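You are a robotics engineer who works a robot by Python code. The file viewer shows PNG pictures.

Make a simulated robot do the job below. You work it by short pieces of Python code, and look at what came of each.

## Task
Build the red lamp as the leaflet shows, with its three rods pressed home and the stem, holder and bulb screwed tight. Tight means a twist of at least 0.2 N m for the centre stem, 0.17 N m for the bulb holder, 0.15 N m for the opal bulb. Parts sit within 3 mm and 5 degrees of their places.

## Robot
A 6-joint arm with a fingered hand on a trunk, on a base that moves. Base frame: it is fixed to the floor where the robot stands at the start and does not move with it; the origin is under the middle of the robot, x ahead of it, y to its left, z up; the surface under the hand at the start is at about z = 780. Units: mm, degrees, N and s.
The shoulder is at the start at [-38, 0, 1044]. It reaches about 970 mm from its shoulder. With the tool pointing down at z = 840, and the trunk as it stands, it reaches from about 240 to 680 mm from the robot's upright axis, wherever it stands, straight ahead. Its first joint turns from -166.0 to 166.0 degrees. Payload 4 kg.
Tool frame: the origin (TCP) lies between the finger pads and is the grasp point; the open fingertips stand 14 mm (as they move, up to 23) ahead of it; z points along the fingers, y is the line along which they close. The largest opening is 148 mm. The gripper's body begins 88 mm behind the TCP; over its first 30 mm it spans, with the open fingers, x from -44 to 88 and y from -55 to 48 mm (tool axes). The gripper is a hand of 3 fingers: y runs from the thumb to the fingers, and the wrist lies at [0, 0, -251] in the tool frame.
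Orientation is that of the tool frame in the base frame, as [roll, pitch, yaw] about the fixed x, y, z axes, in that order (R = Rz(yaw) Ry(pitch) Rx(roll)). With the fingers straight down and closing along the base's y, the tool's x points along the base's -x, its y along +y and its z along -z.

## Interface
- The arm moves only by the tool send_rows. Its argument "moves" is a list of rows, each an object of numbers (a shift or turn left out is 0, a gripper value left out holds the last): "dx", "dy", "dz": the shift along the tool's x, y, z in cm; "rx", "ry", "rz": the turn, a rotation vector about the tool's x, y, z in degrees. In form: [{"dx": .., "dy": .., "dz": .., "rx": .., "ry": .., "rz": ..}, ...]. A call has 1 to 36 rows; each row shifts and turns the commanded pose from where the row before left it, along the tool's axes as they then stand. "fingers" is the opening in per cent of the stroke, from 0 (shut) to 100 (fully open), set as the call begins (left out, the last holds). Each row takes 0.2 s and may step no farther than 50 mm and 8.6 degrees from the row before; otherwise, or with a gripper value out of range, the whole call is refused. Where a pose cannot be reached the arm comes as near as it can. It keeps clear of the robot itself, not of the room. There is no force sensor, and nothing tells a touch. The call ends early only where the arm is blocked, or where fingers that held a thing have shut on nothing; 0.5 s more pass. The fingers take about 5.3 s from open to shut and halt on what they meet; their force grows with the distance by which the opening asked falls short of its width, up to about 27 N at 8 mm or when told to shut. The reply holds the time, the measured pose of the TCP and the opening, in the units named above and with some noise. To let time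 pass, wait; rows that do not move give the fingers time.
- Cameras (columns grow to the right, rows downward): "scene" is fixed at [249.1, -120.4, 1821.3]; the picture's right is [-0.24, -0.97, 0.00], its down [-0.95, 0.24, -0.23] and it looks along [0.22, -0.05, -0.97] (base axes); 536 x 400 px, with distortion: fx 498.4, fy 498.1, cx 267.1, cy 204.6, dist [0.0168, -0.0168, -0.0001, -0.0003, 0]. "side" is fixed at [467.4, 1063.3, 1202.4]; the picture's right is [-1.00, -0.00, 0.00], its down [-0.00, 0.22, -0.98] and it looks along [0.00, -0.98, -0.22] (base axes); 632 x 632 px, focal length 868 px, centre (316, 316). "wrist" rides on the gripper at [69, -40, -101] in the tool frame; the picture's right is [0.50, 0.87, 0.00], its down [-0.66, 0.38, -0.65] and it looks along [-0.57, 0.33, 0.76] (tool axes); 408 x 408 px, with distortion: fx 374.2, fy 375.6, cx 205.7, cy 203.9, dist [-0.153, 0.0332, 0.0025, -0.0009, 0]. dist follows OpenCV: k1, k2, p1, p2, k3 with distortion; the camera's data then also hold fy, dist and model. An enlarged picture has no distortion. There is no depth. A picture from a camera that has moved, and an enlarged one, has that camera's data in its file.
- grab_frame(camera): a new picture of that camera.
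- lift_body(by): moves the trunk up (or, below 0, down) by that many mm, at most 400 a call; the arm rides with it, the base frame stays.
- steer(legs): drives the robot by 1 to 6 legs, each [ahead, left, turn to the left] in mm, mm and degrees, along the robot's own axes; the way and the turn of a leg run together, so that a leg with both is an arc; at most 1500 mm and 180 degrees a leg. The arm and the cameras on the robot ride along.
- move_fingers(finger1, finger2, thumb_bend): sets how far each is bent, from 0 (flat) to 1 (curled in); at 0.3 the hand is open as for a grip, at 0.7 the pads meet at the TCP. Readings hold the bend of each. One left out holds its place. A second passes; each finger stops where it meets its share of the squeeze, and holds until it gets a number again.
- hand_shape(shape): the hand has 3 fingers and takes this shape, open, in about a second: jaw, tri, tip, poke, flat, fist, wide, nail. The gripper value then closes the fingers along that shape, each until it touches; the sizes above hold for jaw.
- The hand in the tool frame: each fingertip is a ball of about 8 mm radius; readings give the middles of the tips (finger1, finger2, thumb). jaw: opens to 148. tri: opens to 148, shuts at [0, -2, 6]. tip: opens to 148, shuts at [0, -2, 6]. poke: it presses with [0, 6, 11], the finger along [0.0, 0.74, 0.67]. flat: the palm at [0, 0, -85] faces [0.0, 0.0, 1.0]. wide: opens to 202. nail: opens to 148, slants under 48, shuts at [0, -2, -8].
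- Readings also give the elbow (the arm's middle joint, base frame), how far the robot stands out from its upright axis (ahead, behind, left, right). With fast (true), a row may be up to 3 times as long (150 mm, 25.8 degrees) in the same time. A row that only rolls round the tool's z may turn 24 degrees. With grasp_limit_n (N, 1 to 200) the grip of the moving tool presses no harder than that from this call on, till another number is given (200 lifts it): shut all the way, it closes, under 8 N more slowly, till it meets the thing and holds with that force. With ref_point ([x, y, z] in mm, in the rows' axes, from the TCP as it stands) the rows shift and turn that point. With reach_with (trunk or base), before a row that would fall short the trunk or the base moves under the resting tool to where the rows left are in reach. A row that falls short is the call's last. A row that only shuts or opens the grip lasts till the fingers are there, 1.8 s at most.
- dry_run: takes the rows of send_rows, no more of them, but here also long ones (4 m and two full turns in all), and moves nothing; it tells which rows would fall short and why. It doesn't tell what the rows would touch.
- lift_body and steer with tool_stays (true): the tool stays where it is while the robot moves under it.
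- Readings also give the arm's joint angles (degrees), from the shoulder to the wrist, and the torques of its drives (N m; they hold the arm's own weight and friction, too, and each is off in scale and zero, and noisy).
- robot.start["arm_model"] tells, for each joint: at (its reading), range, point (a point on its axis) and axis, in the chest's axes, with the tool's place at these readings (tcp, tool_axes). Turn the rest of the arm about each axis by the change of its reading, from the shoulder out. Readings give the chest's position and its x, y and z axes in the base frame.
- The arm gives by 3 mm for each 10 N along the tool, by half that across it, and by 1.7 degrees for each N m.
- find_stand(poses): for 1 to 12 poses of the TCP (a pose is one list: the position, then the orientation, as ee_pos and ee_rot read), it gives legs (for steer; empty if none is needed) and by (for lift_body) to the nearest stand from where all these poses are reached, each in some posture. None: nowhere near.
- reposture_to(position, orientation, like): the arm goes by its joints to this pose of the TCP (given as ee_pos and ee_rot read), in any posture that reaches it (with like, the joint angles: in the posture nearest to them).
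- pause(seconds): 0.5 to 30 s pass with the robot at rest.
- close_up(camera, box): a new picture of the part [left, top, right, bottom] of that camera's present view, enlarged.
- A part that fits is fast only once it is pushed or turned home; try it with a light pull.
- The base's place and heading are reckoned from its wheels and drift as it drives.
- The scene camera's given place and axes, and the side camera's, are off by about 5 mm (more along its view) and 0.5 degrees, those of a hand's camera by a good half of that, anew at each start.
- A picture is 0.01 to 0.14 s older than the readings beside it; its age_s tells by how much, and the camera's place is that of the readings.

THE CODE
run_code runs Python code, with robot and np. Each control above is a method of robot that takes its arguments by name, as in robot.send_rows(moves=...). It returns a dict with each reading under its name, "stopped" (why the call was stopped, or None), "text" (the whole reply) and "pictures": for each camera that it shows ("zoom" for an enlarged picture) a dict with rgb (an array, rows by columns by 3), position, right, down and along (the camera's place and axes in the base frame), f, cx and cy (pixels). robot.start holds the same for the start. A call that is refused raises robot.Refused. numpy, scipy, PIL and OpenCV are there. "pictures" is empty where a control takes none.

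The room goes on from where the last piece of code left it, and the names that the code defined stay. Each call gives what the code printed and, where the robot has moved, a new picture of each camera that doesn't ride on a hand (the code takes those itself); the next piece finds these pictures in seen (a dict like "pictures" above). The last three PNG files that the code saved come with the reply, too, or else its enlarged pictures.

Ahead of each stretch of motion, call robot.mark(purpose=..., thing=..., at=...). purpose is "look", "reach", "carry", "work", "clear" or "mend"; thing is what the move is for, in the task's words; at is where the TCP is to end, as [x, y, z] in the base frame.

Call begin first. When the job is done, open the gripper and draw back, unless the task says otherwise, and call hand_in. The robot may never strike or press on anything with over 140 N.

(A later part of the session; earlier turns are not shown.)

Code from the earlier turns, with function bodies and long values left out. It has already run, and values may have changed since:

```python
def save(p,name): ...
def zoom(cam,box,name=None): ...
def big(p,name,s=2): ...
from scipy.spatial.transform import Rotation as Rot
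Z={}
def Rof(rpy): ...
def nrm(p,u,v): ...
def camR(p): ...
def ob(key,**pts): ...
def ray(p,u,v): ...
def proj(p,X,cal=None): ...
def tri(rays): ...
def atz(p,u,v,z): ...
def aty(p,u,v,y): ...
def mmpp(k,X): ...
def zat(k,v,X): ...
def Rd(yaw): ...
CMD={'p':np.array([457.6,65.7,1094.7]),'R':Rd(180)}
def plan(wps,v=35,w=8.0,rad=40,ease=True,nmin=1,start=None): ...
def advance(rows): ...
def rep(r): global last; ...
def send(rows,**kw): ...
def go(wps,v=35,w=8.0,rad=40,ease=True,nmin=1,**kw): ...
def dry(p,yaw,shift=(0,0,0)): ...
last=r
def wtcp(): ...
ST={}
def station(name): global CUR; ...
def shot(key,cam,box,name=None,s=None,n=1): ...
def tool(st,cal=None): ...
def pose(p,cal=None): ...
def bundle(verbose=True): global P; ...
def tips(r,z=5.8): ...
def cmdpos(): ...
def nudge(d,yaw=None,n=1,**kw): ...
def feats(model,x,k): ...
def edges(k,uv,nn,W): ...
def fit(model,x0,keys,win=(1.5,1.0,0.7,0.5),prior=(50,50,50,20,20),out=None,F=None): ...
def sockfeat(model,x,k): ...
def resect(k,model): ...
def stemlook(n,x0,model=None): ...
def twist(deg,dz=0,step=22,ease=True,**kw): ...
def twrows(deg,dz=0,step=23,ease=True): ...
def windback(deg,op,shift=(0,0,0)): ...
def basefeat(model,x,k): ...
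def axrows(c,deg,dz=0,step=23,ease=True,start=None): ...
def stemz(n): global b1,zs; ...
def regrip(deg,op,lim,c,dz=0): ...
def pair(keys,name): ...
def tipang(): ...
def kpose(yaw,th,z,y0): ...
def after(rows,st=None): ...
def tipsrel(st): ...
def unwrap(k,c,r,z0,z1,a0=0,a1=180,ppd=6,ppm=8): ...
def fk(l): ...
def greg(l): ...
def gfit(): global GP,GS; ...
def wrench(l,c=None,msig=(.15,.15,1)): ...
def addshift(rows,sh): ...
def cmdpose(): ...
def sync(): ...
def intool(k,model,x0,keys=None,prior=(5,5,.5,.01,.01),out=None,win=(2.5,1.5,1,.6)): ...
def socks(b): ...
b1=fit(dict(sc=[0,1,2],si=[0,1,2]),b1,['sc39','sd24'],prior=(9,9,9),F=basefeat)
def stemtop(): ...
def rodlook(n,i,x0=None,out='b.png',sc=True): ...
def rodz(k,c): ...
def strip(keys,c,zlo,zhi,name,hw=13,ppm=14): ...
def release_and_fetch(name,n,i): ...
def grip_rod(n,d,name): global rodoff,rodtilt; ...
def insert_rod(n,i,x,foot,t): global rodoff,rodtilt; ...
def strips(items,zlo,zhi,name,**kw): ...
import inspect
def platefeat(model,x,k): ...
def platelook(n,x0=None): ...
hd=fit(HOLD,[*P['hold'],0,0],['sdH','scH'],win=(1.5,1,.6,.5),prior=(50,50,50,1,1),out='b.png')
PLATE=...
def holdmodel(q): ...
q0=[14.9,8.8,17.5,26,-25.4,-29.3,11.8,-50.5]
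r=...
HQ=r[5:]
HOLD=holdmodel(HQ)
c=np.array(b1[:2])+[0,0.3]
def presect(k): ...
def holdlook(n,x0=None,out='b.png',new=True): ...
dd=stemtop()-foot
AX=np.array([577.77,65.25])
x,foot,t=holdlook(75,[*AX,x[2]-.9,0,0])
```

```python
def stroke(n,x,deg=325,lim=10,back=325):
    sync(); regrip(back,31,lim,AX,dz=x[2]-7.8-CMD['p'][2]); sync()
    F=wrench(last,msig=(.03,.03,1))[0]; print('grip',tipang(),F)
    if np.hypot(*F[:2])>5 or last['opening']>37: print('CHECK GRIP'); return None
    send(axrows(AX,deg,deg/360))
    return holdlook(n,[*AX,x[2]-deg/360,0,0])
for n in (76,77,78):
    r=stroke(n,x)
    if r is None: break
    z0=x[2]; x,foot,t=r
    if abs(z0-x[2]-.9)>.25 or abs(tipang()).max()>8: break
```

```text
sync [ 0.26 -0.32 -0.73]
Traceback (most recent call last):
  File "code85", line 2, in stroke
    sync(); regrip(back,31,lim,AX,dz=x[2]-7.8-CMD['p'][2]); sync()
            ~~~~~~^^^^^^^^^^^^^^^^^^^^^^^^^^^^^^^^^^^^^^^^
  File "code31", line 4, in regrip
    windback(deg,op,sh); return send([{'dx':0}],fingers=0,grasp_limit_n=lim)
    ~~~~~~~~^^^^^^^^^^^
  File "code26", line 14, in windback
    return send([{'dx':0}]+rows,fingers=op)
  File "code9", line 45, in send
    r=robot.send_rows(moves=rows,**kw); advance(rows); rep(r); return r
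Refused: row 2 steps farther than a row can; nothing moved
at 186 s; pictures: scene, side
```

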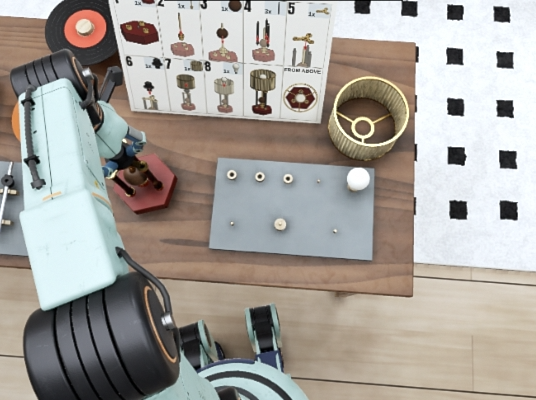

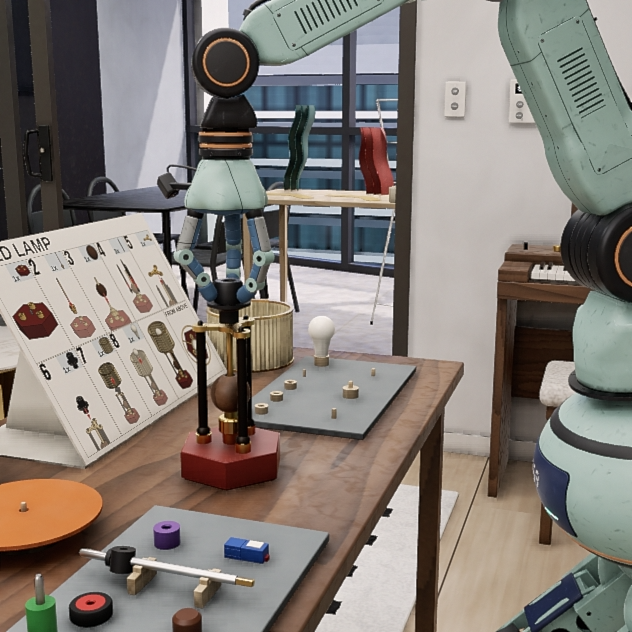

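```python
def windback(deg,op,shift=(0,0,0)):
    d=CMD['R'].T@np.array(shift,float)/10
    n=1
    while True:
        wt=np.array([min(1,(i+1.5)/2,(n-i)/2.5) for i in range(n)])
        if wt.sum()*23>=deg-8: break
        n+=1
    rows=[dict(dx=float(d[0]),dy=float(d[1]),dz=float(d[2]),rz=-8.)]+[dict(rz=float(-(deg-8)*w/wt.sum())) for w in wt]
    return send([{'dx':0}]+rows,fingers=op)
for n in (76,77,78):
    r=stroke(n,x)
    if r is None: break
    z0=x[2]; x,foot,t=r
    if abs(z0-x[2]-.9)>.25 or abs(tipang()).max()>8: break
```

```text
sync [0. 0. 0.]
t 190.0 stop None pos [ 577.8   65.6 1007.4] err [ 0.03  0.35 -0.26] rot [180.0, -0.1, -97.8] cmdyaw -98.0 open 45.2
   q [-8.4, 9.0, 0.0, 98.2, -1.8, 62.4, -162.7] tq [-0.4, -15.13, -0.19, -6.98, -0.08, -0.18, 0.04] 
   tips [[26.8, 15.7, 6.5], [-26.2, 16.8, 6.7], [0.4, -31.5, 5.3]]
t 191.4 stop None pos [ 577.6   65.6 1007. ] err [-0.17  0.35 -0.66] rot [-179.9, -0.1, -98.1] cmdyaw -98.0 open 30.3
   q [-8.4, 9.0, 0.0, 98.3, -1.8, 62.3, -162.5] tq [0.11, -14.47, -0.17, -8.18, 0.03, -0.15, 0.06] 
   tips [[20.8, 12.0, 5.9], [-18.9, 10.9, 6.3], [-0.2, -22.3, 6.3]]
sync [0.11 0.15 0.3 ]
grip [-0.02  0.03 -0.51] [ 0.37  0.26  0.47  0.    0.01 -0.02]
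t 195.1 stop None pos [ 579.4   65.5 1005.9] err [ 1.63  0.07 -1.16] rot [180.0, 0.0, -63.3] cmdyaw -63.0 open 28.9
   q [-8.2, 9.2, 0.0, 98.2, -1.6, 62.4, 162.4] tq [0.54, -14.64, -0.32, -8.72, -0.27, -0.42, -0.03] 
   tips [[20.6, 12.4, 6.1], [-19.8, 10.6, 6.0], [-0.2, -22.3, 6.3]]
station s76 [ 579.27   65.56 1005.8 ] -cmd [ 1.5   0.13 -1.26] [179.93   0.04 -63.28]
fit [577.85  64.87 961.5    0.06   0.11  -0.35] [('w76', 61, 0.06)]
tcp [ 578.72   65.46 1006.26] cmd [ 577.77   65.43 1007.06]
fit [ 578.03   65.13 1014.57    0.07    0.02] [('sd76', 150, 0.03), ('w76', 67, 0.09)]
top-tcp [-0.7  -0.32  8.31] foot-stemtop [  0.21  -0.11 -10.59] gap 2.55 [ 1.05  1.84 -0.51] [ 1.56 -0.78  0.63 -0.    0.01  0.07]
sync [-0.19  0.12 -0.53]
t 199.5 stop None pos [ 576.9   65.  1006.8] err [-0.87 -0.25  0.03] rot [179.9, 0.1, -97.9] cmdyaw -98.0 open 45.4
   q [-8.1, 9.1, 0.0, 98.4, -1.5, 62.2, -163.2] tq [0.03, -14.94, -0.45, -7.69, -0.05, -0.07, 0.03] 
   tips [[26.2, 16.2, 6.5], [-26.9, 16.4, 5.8], [0.8, -30.9, 6.0]]
t 200.6 stop None pos [ 576.7   65.2 1006.3] err [-1.07 -0.05 -0.47] rot [179.8, 0.1, -98.1] cmdyaw -98.0 open 30.7
   q [-8.1, 9.1, 0.0, 98.5, -1.5, 62.2, -163.0] tq [0.83, -14.41, -0.33, -8.2, -0.1, -0.2, 0.05] 
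   tips [[18.7, 11.0, 5.9], [-19.5, 11.9, 6.3], [-0.2, -22.9, 4.4]]
sync [ 0.18 -0.18 -0.3 ]
grip [ 0.47 -1.39 -0.5 ] [ 0.7  -0.46  0.27  0.01  0.01 -0.03]
t 204.3 stop None pos [ 577.4   64.1 1005.1] err [-0.62 -1.11 -0.46] rot [-179.9, -0.1, -63.4] cmdyaw -63.0 open 30.3
   q [-8.3, 8.9, 0.0, 98.8, -1.8, 61.8, 162.6] tq [-0.45, -15.09, -0.11, -8.01, 0.22, 0.3, 0.01] 
   tips [[18.7, 11.0, 5.9], [-19.9, 11.1, 5.9], [0.0, -22.9, 6.1]]
station s77 [ 577.27   64.1  1004.68] -cmd [-0.75 -1.11 -0.89] [-179.96   -0.16  -63.44]
fit [576.63  64.36 961.52   0.06   0.11  -0.38] [('w77', 56, 0.06)]
tcp [ 577.94   64.5  1005.11] cmd [ 578.02   65.21 1005.56]
fit [ 577.7    65.33 1013.67   -0.06    0.11] [('sd77', 151, 0.03), ('w77', 65, 0.1)]
top-tcp [-0.24  0.83  8.56] foot-stemtop [ -0.     0.01 -11.49] gap 1.66 [0.47 0.85 0.  ] [-1.64  0.88  2.02 -0.    0.01  0.03]
sync [ 0.12  0.11 -0.26]
t 208.7 stop None pos [ 578.3   64.8 1006. ] err [ 0.53 -0.45  0.13] rot [179.9, 0.1, -97.8] cmdyaw -98.0 open 45.9
   q [-8.2, 9.0, 0.0, 98.6, -1.5, 62.2, -163.0] tq [0.25, -14.87, -0.3, -7.37, -0.11, -0.1, -0.02] 
   tips [[27.0, 16.1, 5.5], [-27.5, 14.8, 6.5], [-0.1, -31.6, 5.6]]
t 210.6 stop None pos [ 578.4   64.6 1005.7] err [ 0.63 -0.65 -0.17] rot [179.9, 0.1, -98.1] cmdyaw -98.0 open 31.2
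   q [-8.2, 9.0, 0.0, 98.6, -1.5, 62.2, -162.9] tq [0.01, -15.8, -0.04, -8.68, 0.03, -0.06, 0.1] 
   tips [[20.1, 11.2, 6.0], [-19.2, 10.7, 4.5], [-0.4, -23.6, 5.8]]
sync [-0.37 -0.14 -0.11]
grip [-0.87  0.87 -0.97] [-0.03  0.16  3.08 -0.    0.   -0.05]
t 214.3 stop None pos [ 578.9   65.2 1003.8] err [ 1.36  0.28 -1.06] rot [179.9, -0.3, -63.4] cmdyaw -63.0 open 31.1
   q [-8.4, 9.1, 0.0, 98.6, -1.9, 62.1, 162.9] tq [-1.17, -13.96, -0.24, -8.43, 0.5, -0.26, 0.05] 
   tips [[20.1, 11.2, 6.0], [-19.2, 10.7, 4.5], [-0.5, -23.0, 5.0]]
station s78 [ 577.64   65.54 1005.15] -cmd [0.09 0.61 0.29] [179.85  -0.25 -63.38]
fit [577.21  65.26 961.96   0.06   0.11  -0.49] [('w78', 55, 0.05)]
tcp [ 577.72   65.04 1005.15] cmd [ 577.54   64.92 1004.86]
fit [ 577.91   65.4  1012.77    0.03    0.12] [('sd78', 147, 0.04), ('w78', 71, 0.12)]
top-tcp [0.19 0.36 7.62] foot-stemtop [  0.13   0.08 -12.39] gap 0.76 [-0.87  0.87 -1.25] [ 0.48  2.5  -0.24 -0.    0.01  0.  ]
at 214 s; pictures: scene, side, a.png, c.png, b.png
```

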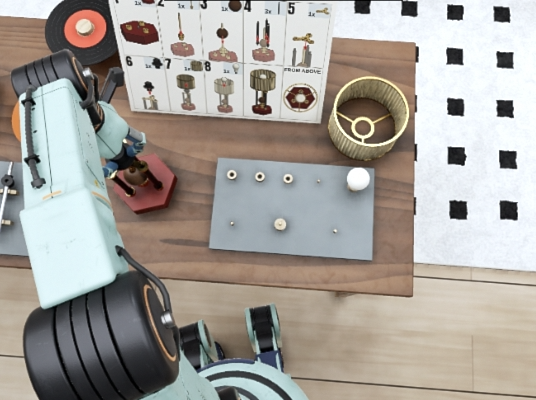

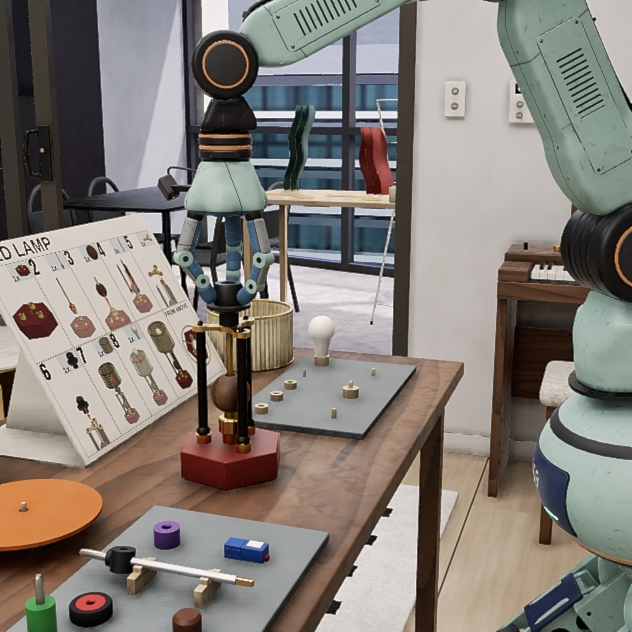

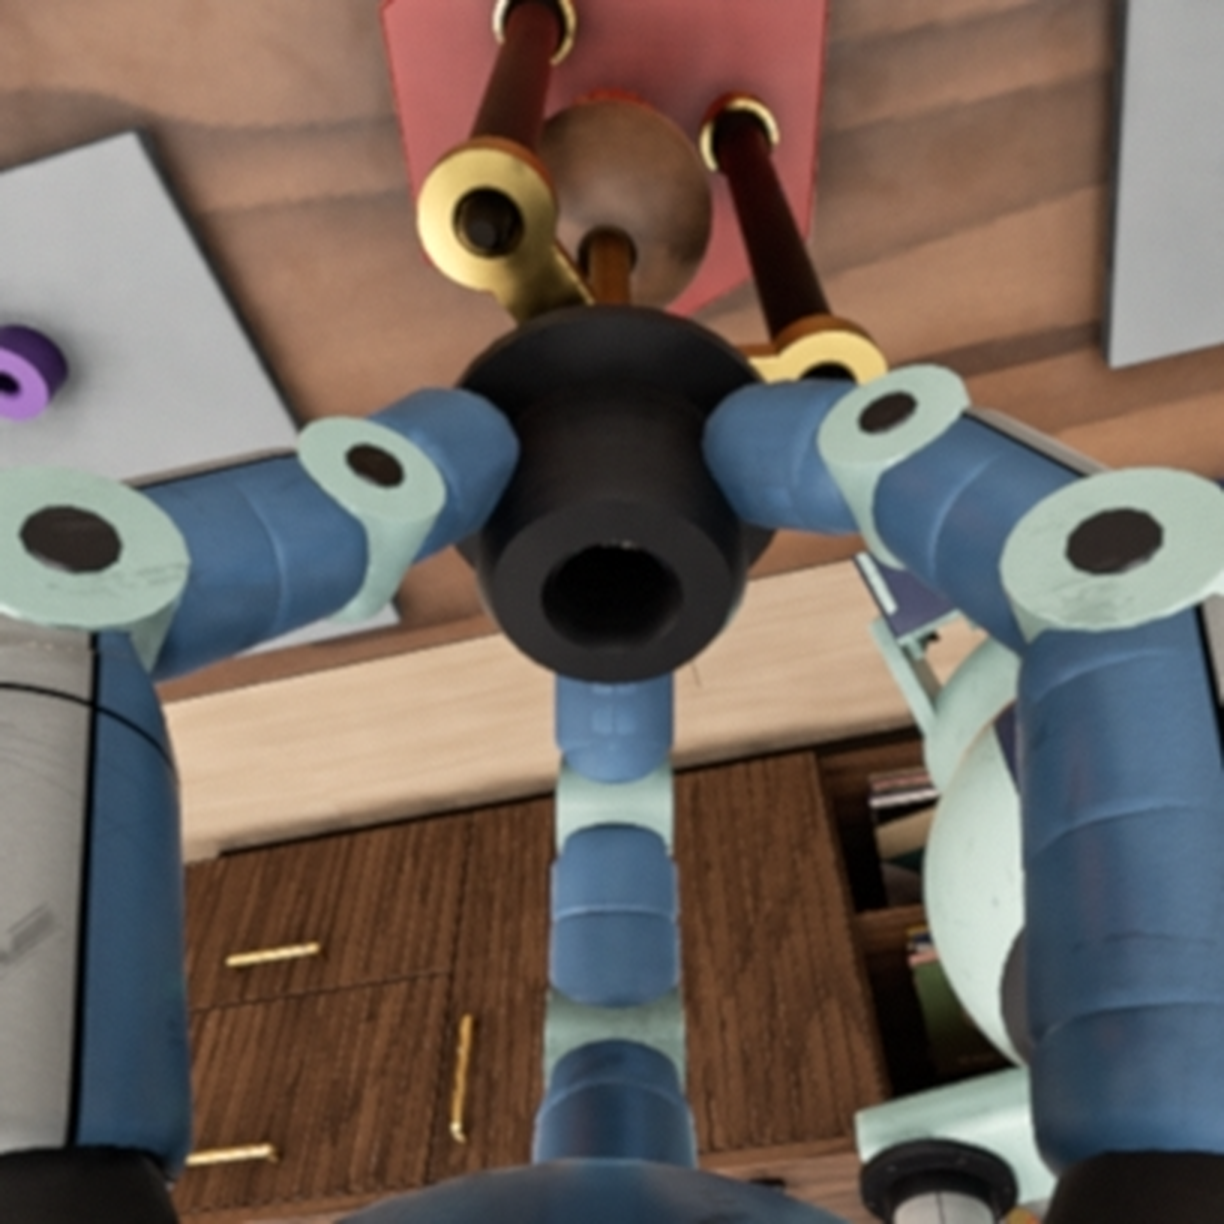

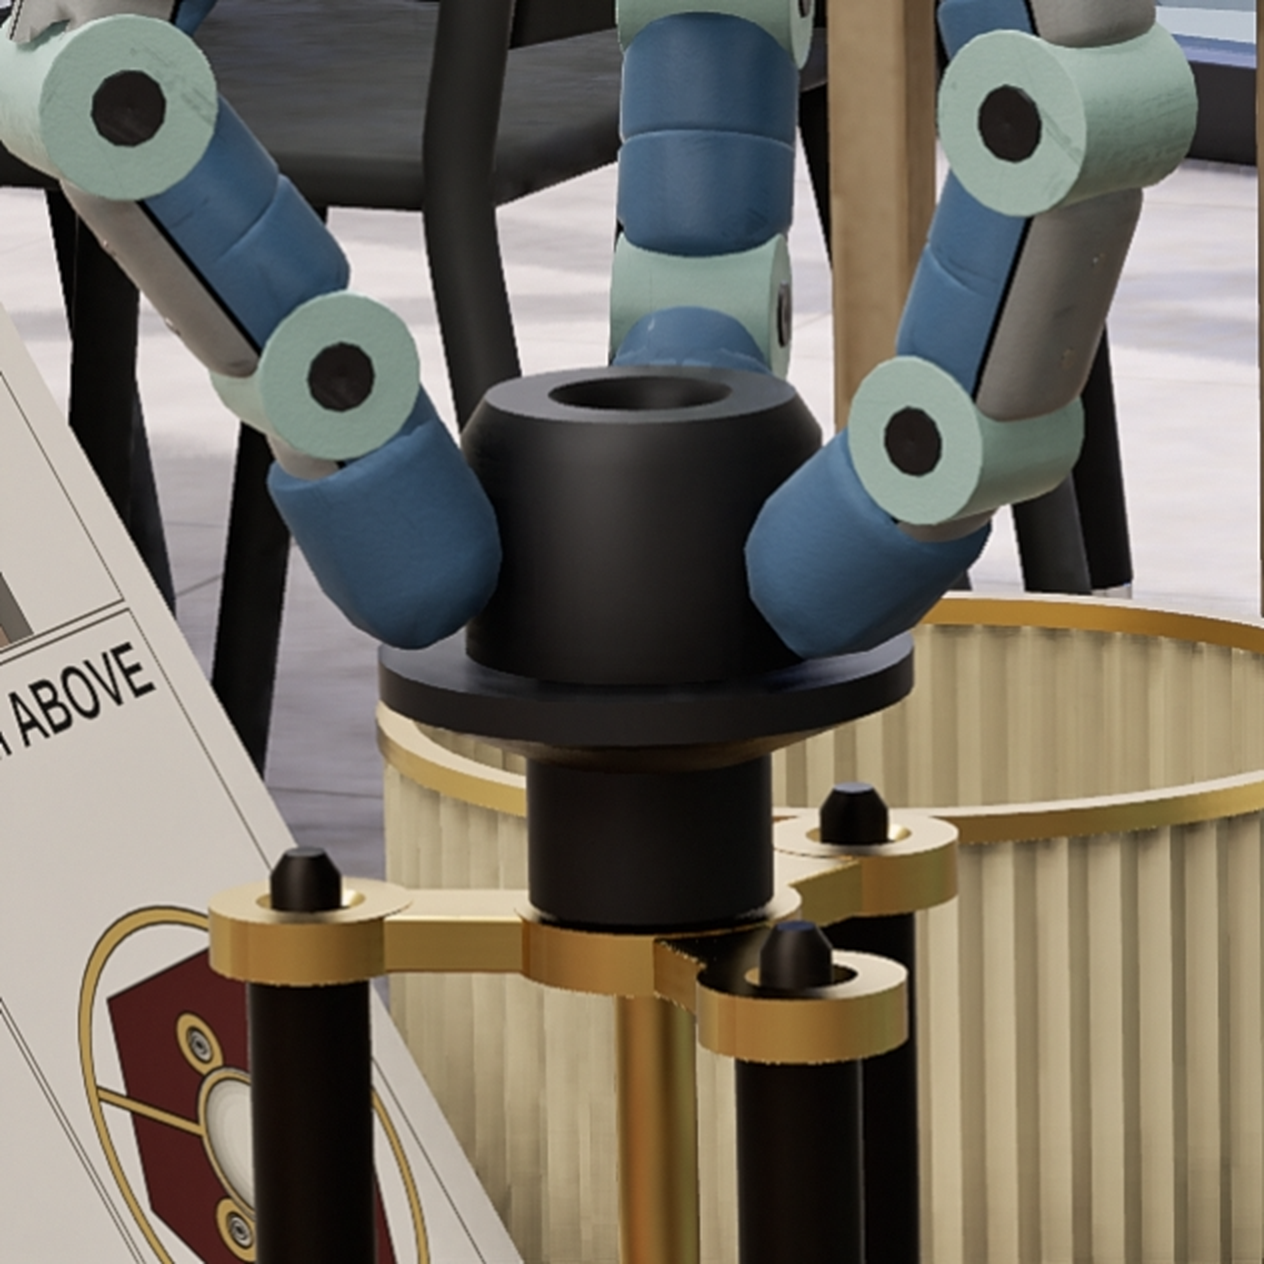

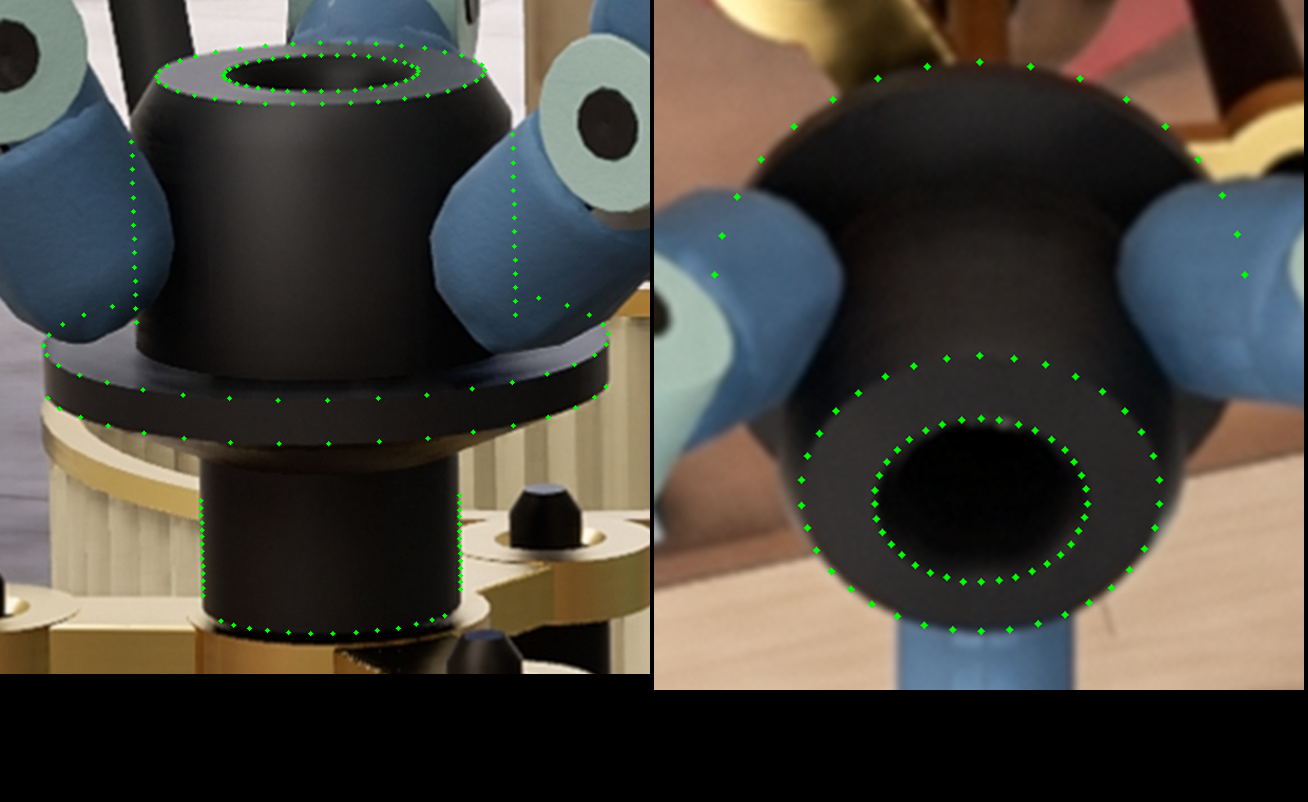

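```python
r=robot.grab_frame(camera='wrist'); print(r.keys())
sync(); regrip(325,31,18,AX,dz=x[2]-8.2-CMD['p'][2]); sync()
F=wrench(last,msig=(.03,.03,1))[0]; print('grip',tipang(),F)
def yawerr(): return np.degrees(Rot.from_matrix(Rof(last['ee_rot'])@CMD['R'].T).as_rotvec())[2]
tot=0
if np.hypot(*F[:2])<5:
    for deg in (130,22,22,22,22,22,22,22):
        send(axrows(AX,deg,deg/360,step=23 if deg>30 else 8,ease=deg>30)); tot+=deg
        F=wrench(last,msig=(.03,.03,1))[0]; print('TOT',tot,tipang(),F,'yawerr',yawerr())
        if last['joint torques'][6]>0.15 or tipang().mean()<-3 or np.hypot(*F[:2])>5: break
    x,foot,t=holdlook(79,[*AX,x[2]-tot/360,0,0])
```

```text
dict_keys(['stopped', 'text', 'taken', 'pictures'])
sync [ 0.27  0.1  -0.43]
t 218.7 stop None pos [ 577.8   65.6 1005.7] err [0.03 0.35 1.13] rot [179.9, 0.1, -98.2] cmdyaw -98.0 open 46.6
   q [-8.3, 9.2, 0.0, 98.3, -1.7, 62.3, -162.6] tq [-0.58, -13.42, -0.38, -7.7, -0.16, 0.02, 0.08] 
   tips [[27.1, 16.6, 6.4], [-27.5, 16.2, 5.7], [0.6, -31.5, 5.7]]
t 220.2 stop None pos [ 578.1   66.1 1005.1] err [0.33 0.85 0.53] rot [179.9, 0.0, -98.4] cmdyaw -98.0 open 31.9
   q [-8.3, 9.3, 0.0, 98.4, -1.7, 62.2, -162.4] tq [0.35, -15.77, -0.11, -8.57, -0.02, -0.31, 0.05] 
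   tips [[20.1, 11.2, 5.9], [-19.8, 10.6, 5.4], [-0.3, -22.7, 4.8]]
sync [-0.4   0.19  0.26]
grip [-0.87  1.84 -0.76] [ 0.9   0.06  2.45  0.    0.   -0.02]
t 222.1 stop None pos [ 577.5   64.7 1004. ] err [-0.67 -0.73 -0.47] rot [-179.8, 0.1, 132.0] cmdyaw 132.0 open 32.0
   q [-8.2, 9.2, 0.0, 98.5, -1.9, 62.0, -32.7] tq [0.15, -13.49, 0.22, -7.79, 0.11, 0.01, 0.18] 
   tips [[21.3, 9.5, 4.9], [-17.0, 12.4, 4.6], [-0.3, -22.7, 4.8]]
TOT 130 [-5.96 -6.11 -0.76] [ 0.13  0.1  -1.11 -0.    0.01 -0.13] yawerr -0.00038601669847591354
station s79 [ 578.62   64.1  1004.27] -cmd [ 0.45 -1.34 -0.2 ] [-179.87    0.08  132.  ]
fit [577.72  64.1  961.88   0.06   0.11  -0.31] [('w79', 71, 0.11)]
tcp [ 578.21   64.76 1004.36] cmd [ 578.17   65.43 1004.47]
fit [ 577.77   65.3  1012.38   -0.12    0.11] [('sd79', 144, 0.07), ('w79', 78, 0.09)]
top-tcp [-0.44  0.54  8.02] foot-stemtop [  0.12  -0.02 -12.78] gap 0.36 [-5.96 -6.11 -0.76] [ 0.13  0.1  -1.11 -0.    0.01 -0.13]
at 222 s; pictures: scene, side, a.png, c.png, b.png
```

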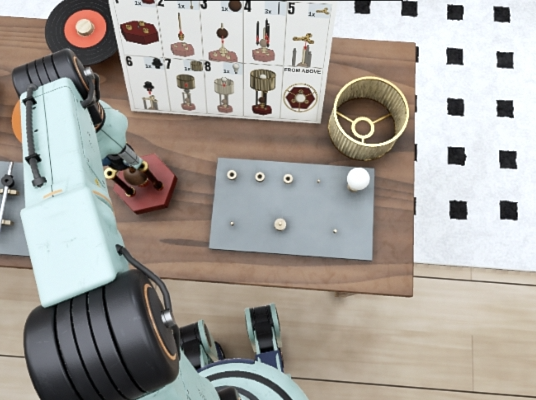

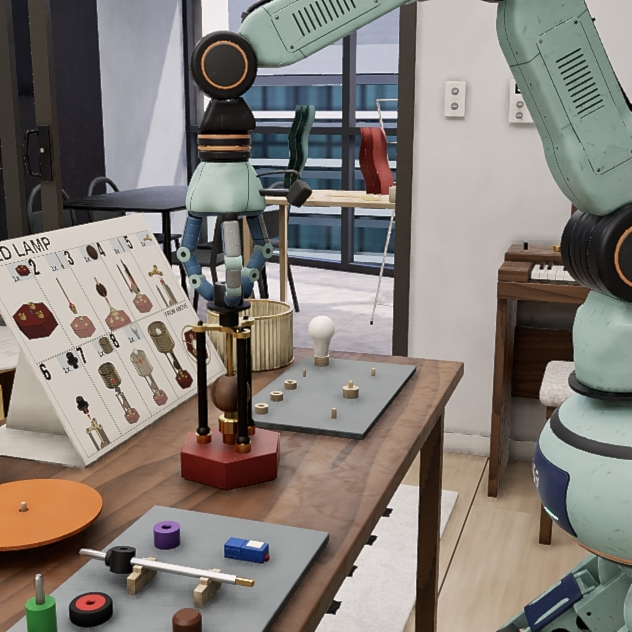

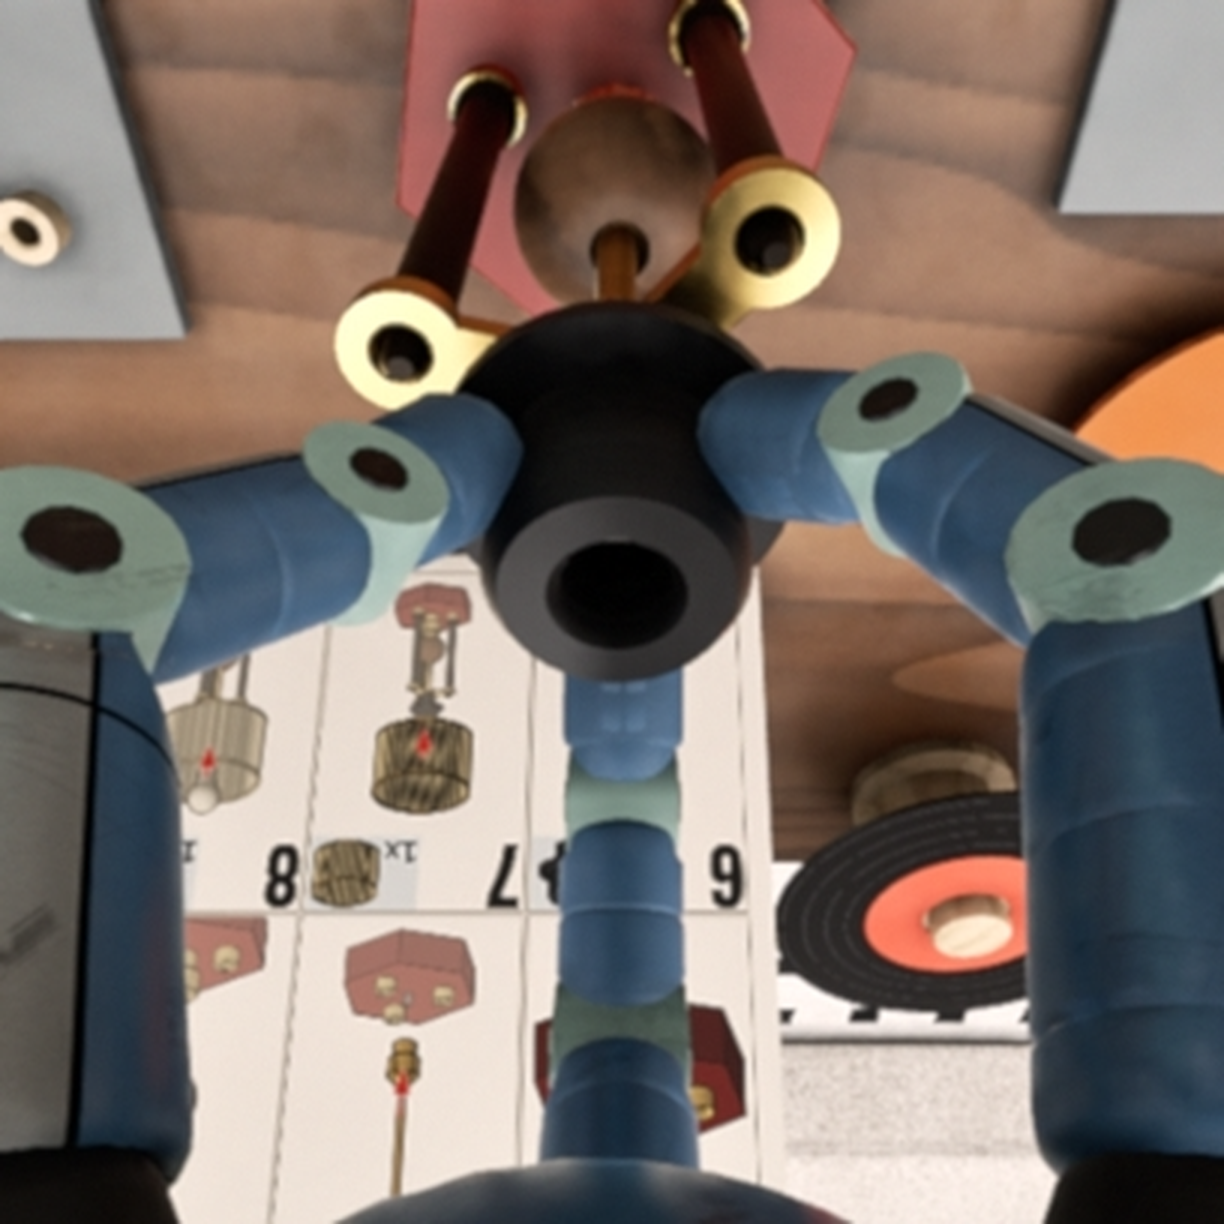

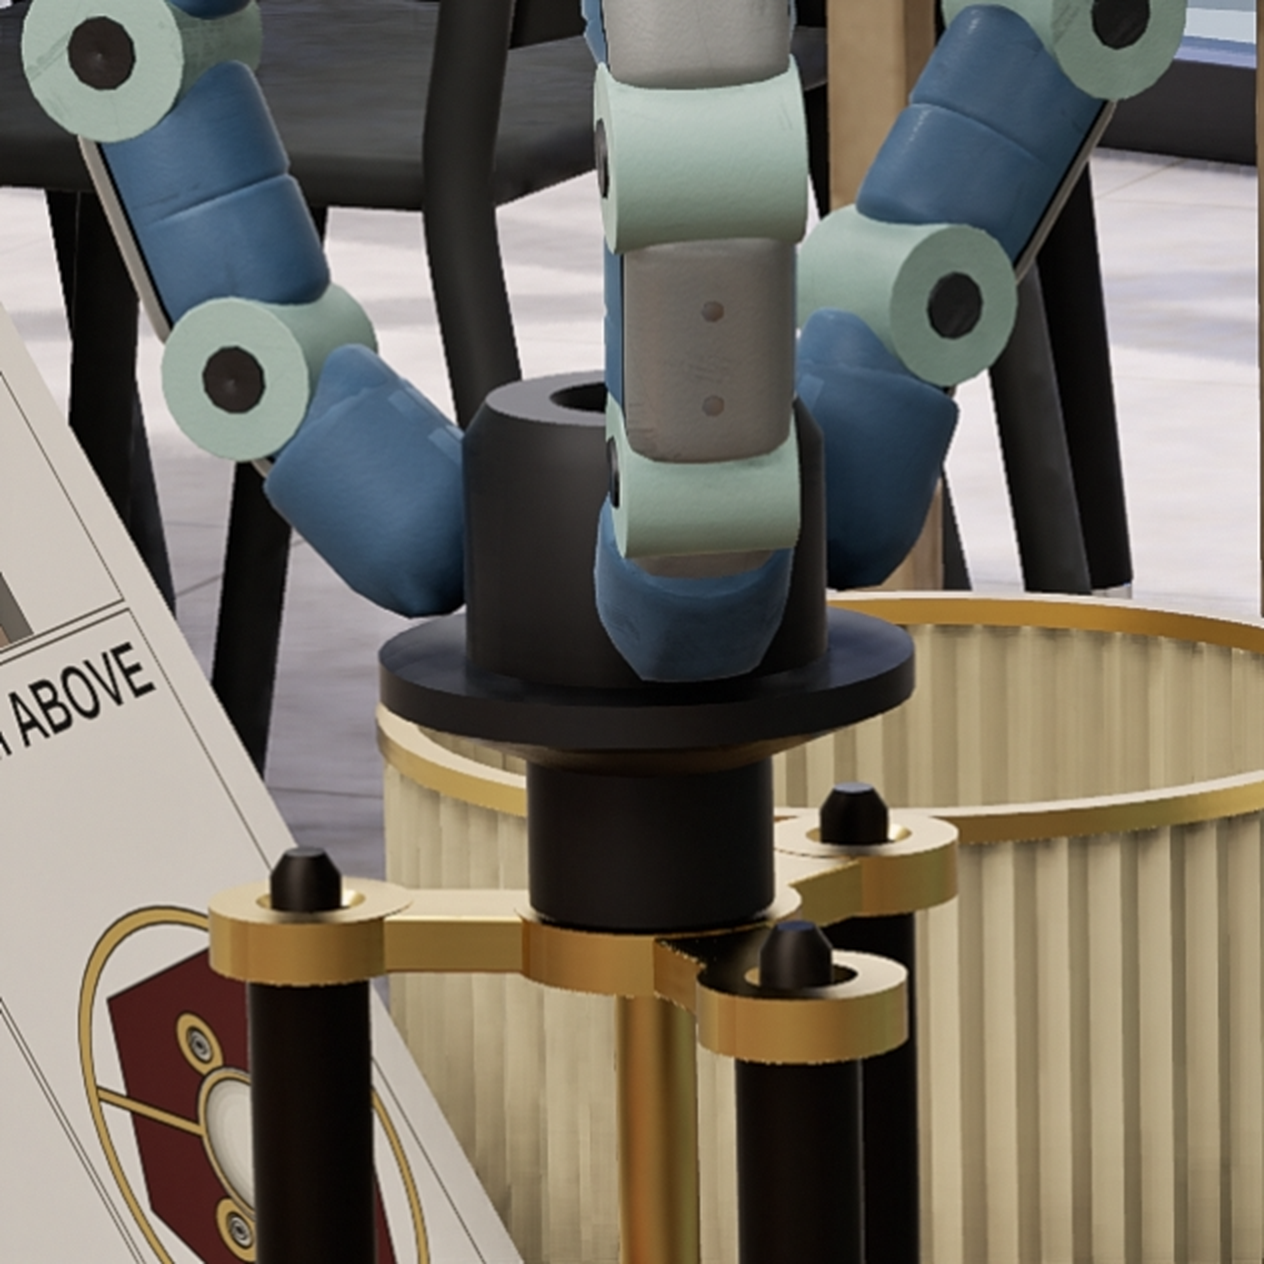

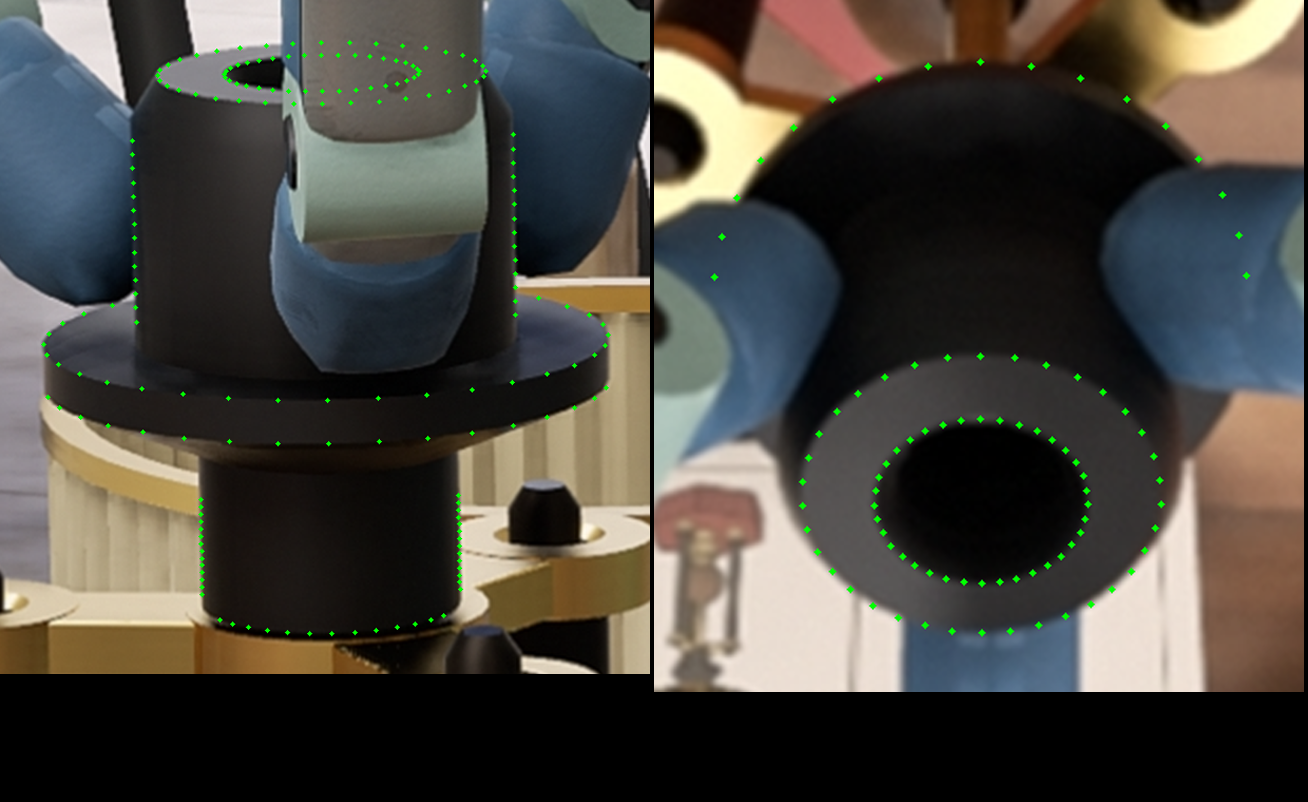

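```python
for deg in (8,6,5,4):
    send(axrows(AX,deg,0,step=4,ease=False)); tot+=deg
    F=wrench(last,msig=(.03,.03,1))[0]; print('TOT',tot,tipang(),F,'yawerr',yawerr())
    if -F[5]>0.31 or abs(tipang()).max()>22 or np.hypot(*F[:2])>5.5: break
x,foot,t=holdlook(80,[*AX,x[2],0,0]); shot('sdB80','side',[175,385,290,500],'b.png')
```

```text
t 222.9 stop None pos [ 577.4   64.9 1003.9] err [-0.8  -0.48 -0.57] rot [-179.8, 0.0, 124.1] cmdyaw 124.0 open 32.0
   q [-8.3, 9.3, 0.0, 98.4, -1.9, 62.2, -24.8] tq [-0.68, -14.25, 0.22, -8.57, 0.52, -0.24, 0.28] 
   tips [[21.3, 9.5, 4.9], [-18.4, 12.2, 4.8], [-0.3, -22.7, 4.8]]
TOT 138 [-5.96 -3.55 -0.76] [ 0.83  1.9   0.29 -0.    0.01 -0.23] yawerr 0.0997884155946412
t 223.5 stop None pos [ 578.4   63.9 1003.6] err [ 0.19 -1.43 -0.87] rot [-179.5, 0.0, 118.5] cmdyaw 118.0 open 31.6
   q [-8.3, 9.4, 0.0, 98.3, -1.9, 62.4, -19.1] tq [-1.25, -15.4, -0.06, -9.21, 0.5, -0.37, 0.35] 
   tips [[21.3, 9.5, 4.9], [-18.4, 12.2, 4.8], [-0.3, -22.7, 4.8]]
TOT 144 [-5.96 -3.55 -0.76] [ 1.27  2.05  2.34 -0.01  0.   -0.26] yawerr 0.4997853427760924
t 224.2 stop None pos [ 578.1   64.2 1003.6] err [-0.11 -1.09 -0.87] rot [-180.0, 0.1, 113.4] cmdyaw 113.0 open 31.7
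   q [-8.3, 9.2, 0.0, 98.6, -1.8, 62.0, -14.2] tq [-0.43, -15.5, -0.45, -9.28, 0.34, -0.22, 0.35] 
   tips [[20.4, 8.6, 5.3], [-18.4, 12.2, 4.8], [-0.3, -22.7, 4.8]]
TOT 149 [-7.14 -3.55 -0.76] [ 0.82  1.01  2.81 -0.01  0.01 -0.28] yawerr 0.39978841629193534
t 224.6 stop None pos [ 578.2   64.3 1003.7] err [-0.01 -0.96 -0.77] rot [-179.9, 0.1, 109.5] cmdyaw 109.0 open 31.8
   q [-8.4, 9.2, 0.0, 98.5, -1.9, 62.1, -10.1] tq [-0.67, -16.02, -0.39, -9.01, 0.74, -0.41, 0.48] 
   tips [[19.6, 9.9, 4.5], [-18.0, 10.6, 4.3], [-0.3, -22.7, 4.8]]
TOT 153 [-3.2  -0.49 -0.76] [ 1.12  2.45  3.18 -0.    0.   -0.43] yawerr 0.499700996830806
station s80 [ 578.48   64.5  1004.22] -cmd [ 0.27 -0.76 -0.25] [-179.94    0.12  109.5 ]
fit [578.13  63.64 961.55   0.06   0.11  -0.32] [('w80', 36, 0.1)]
tcp [ 577.65   65.62 1004.63] cmd [ 578.21   65.26 1004.47]
fit [ 577.73   65.08 1012.28   -0.23    0.03] [('sd80', 151, 0.09), ('w80', 83, 0.17)]
top-tcp [ 0.08 -0.55  7.65] foot-stemtop [  0.17  -0.17 -12.88] gap 0.26 [-3.2  -0.49 -0.76] [ 1.12  2.45  3.18 -0.    0.   -0.43]
at 225 s; pictures: scene, side, a.png, c.png, b.png
```

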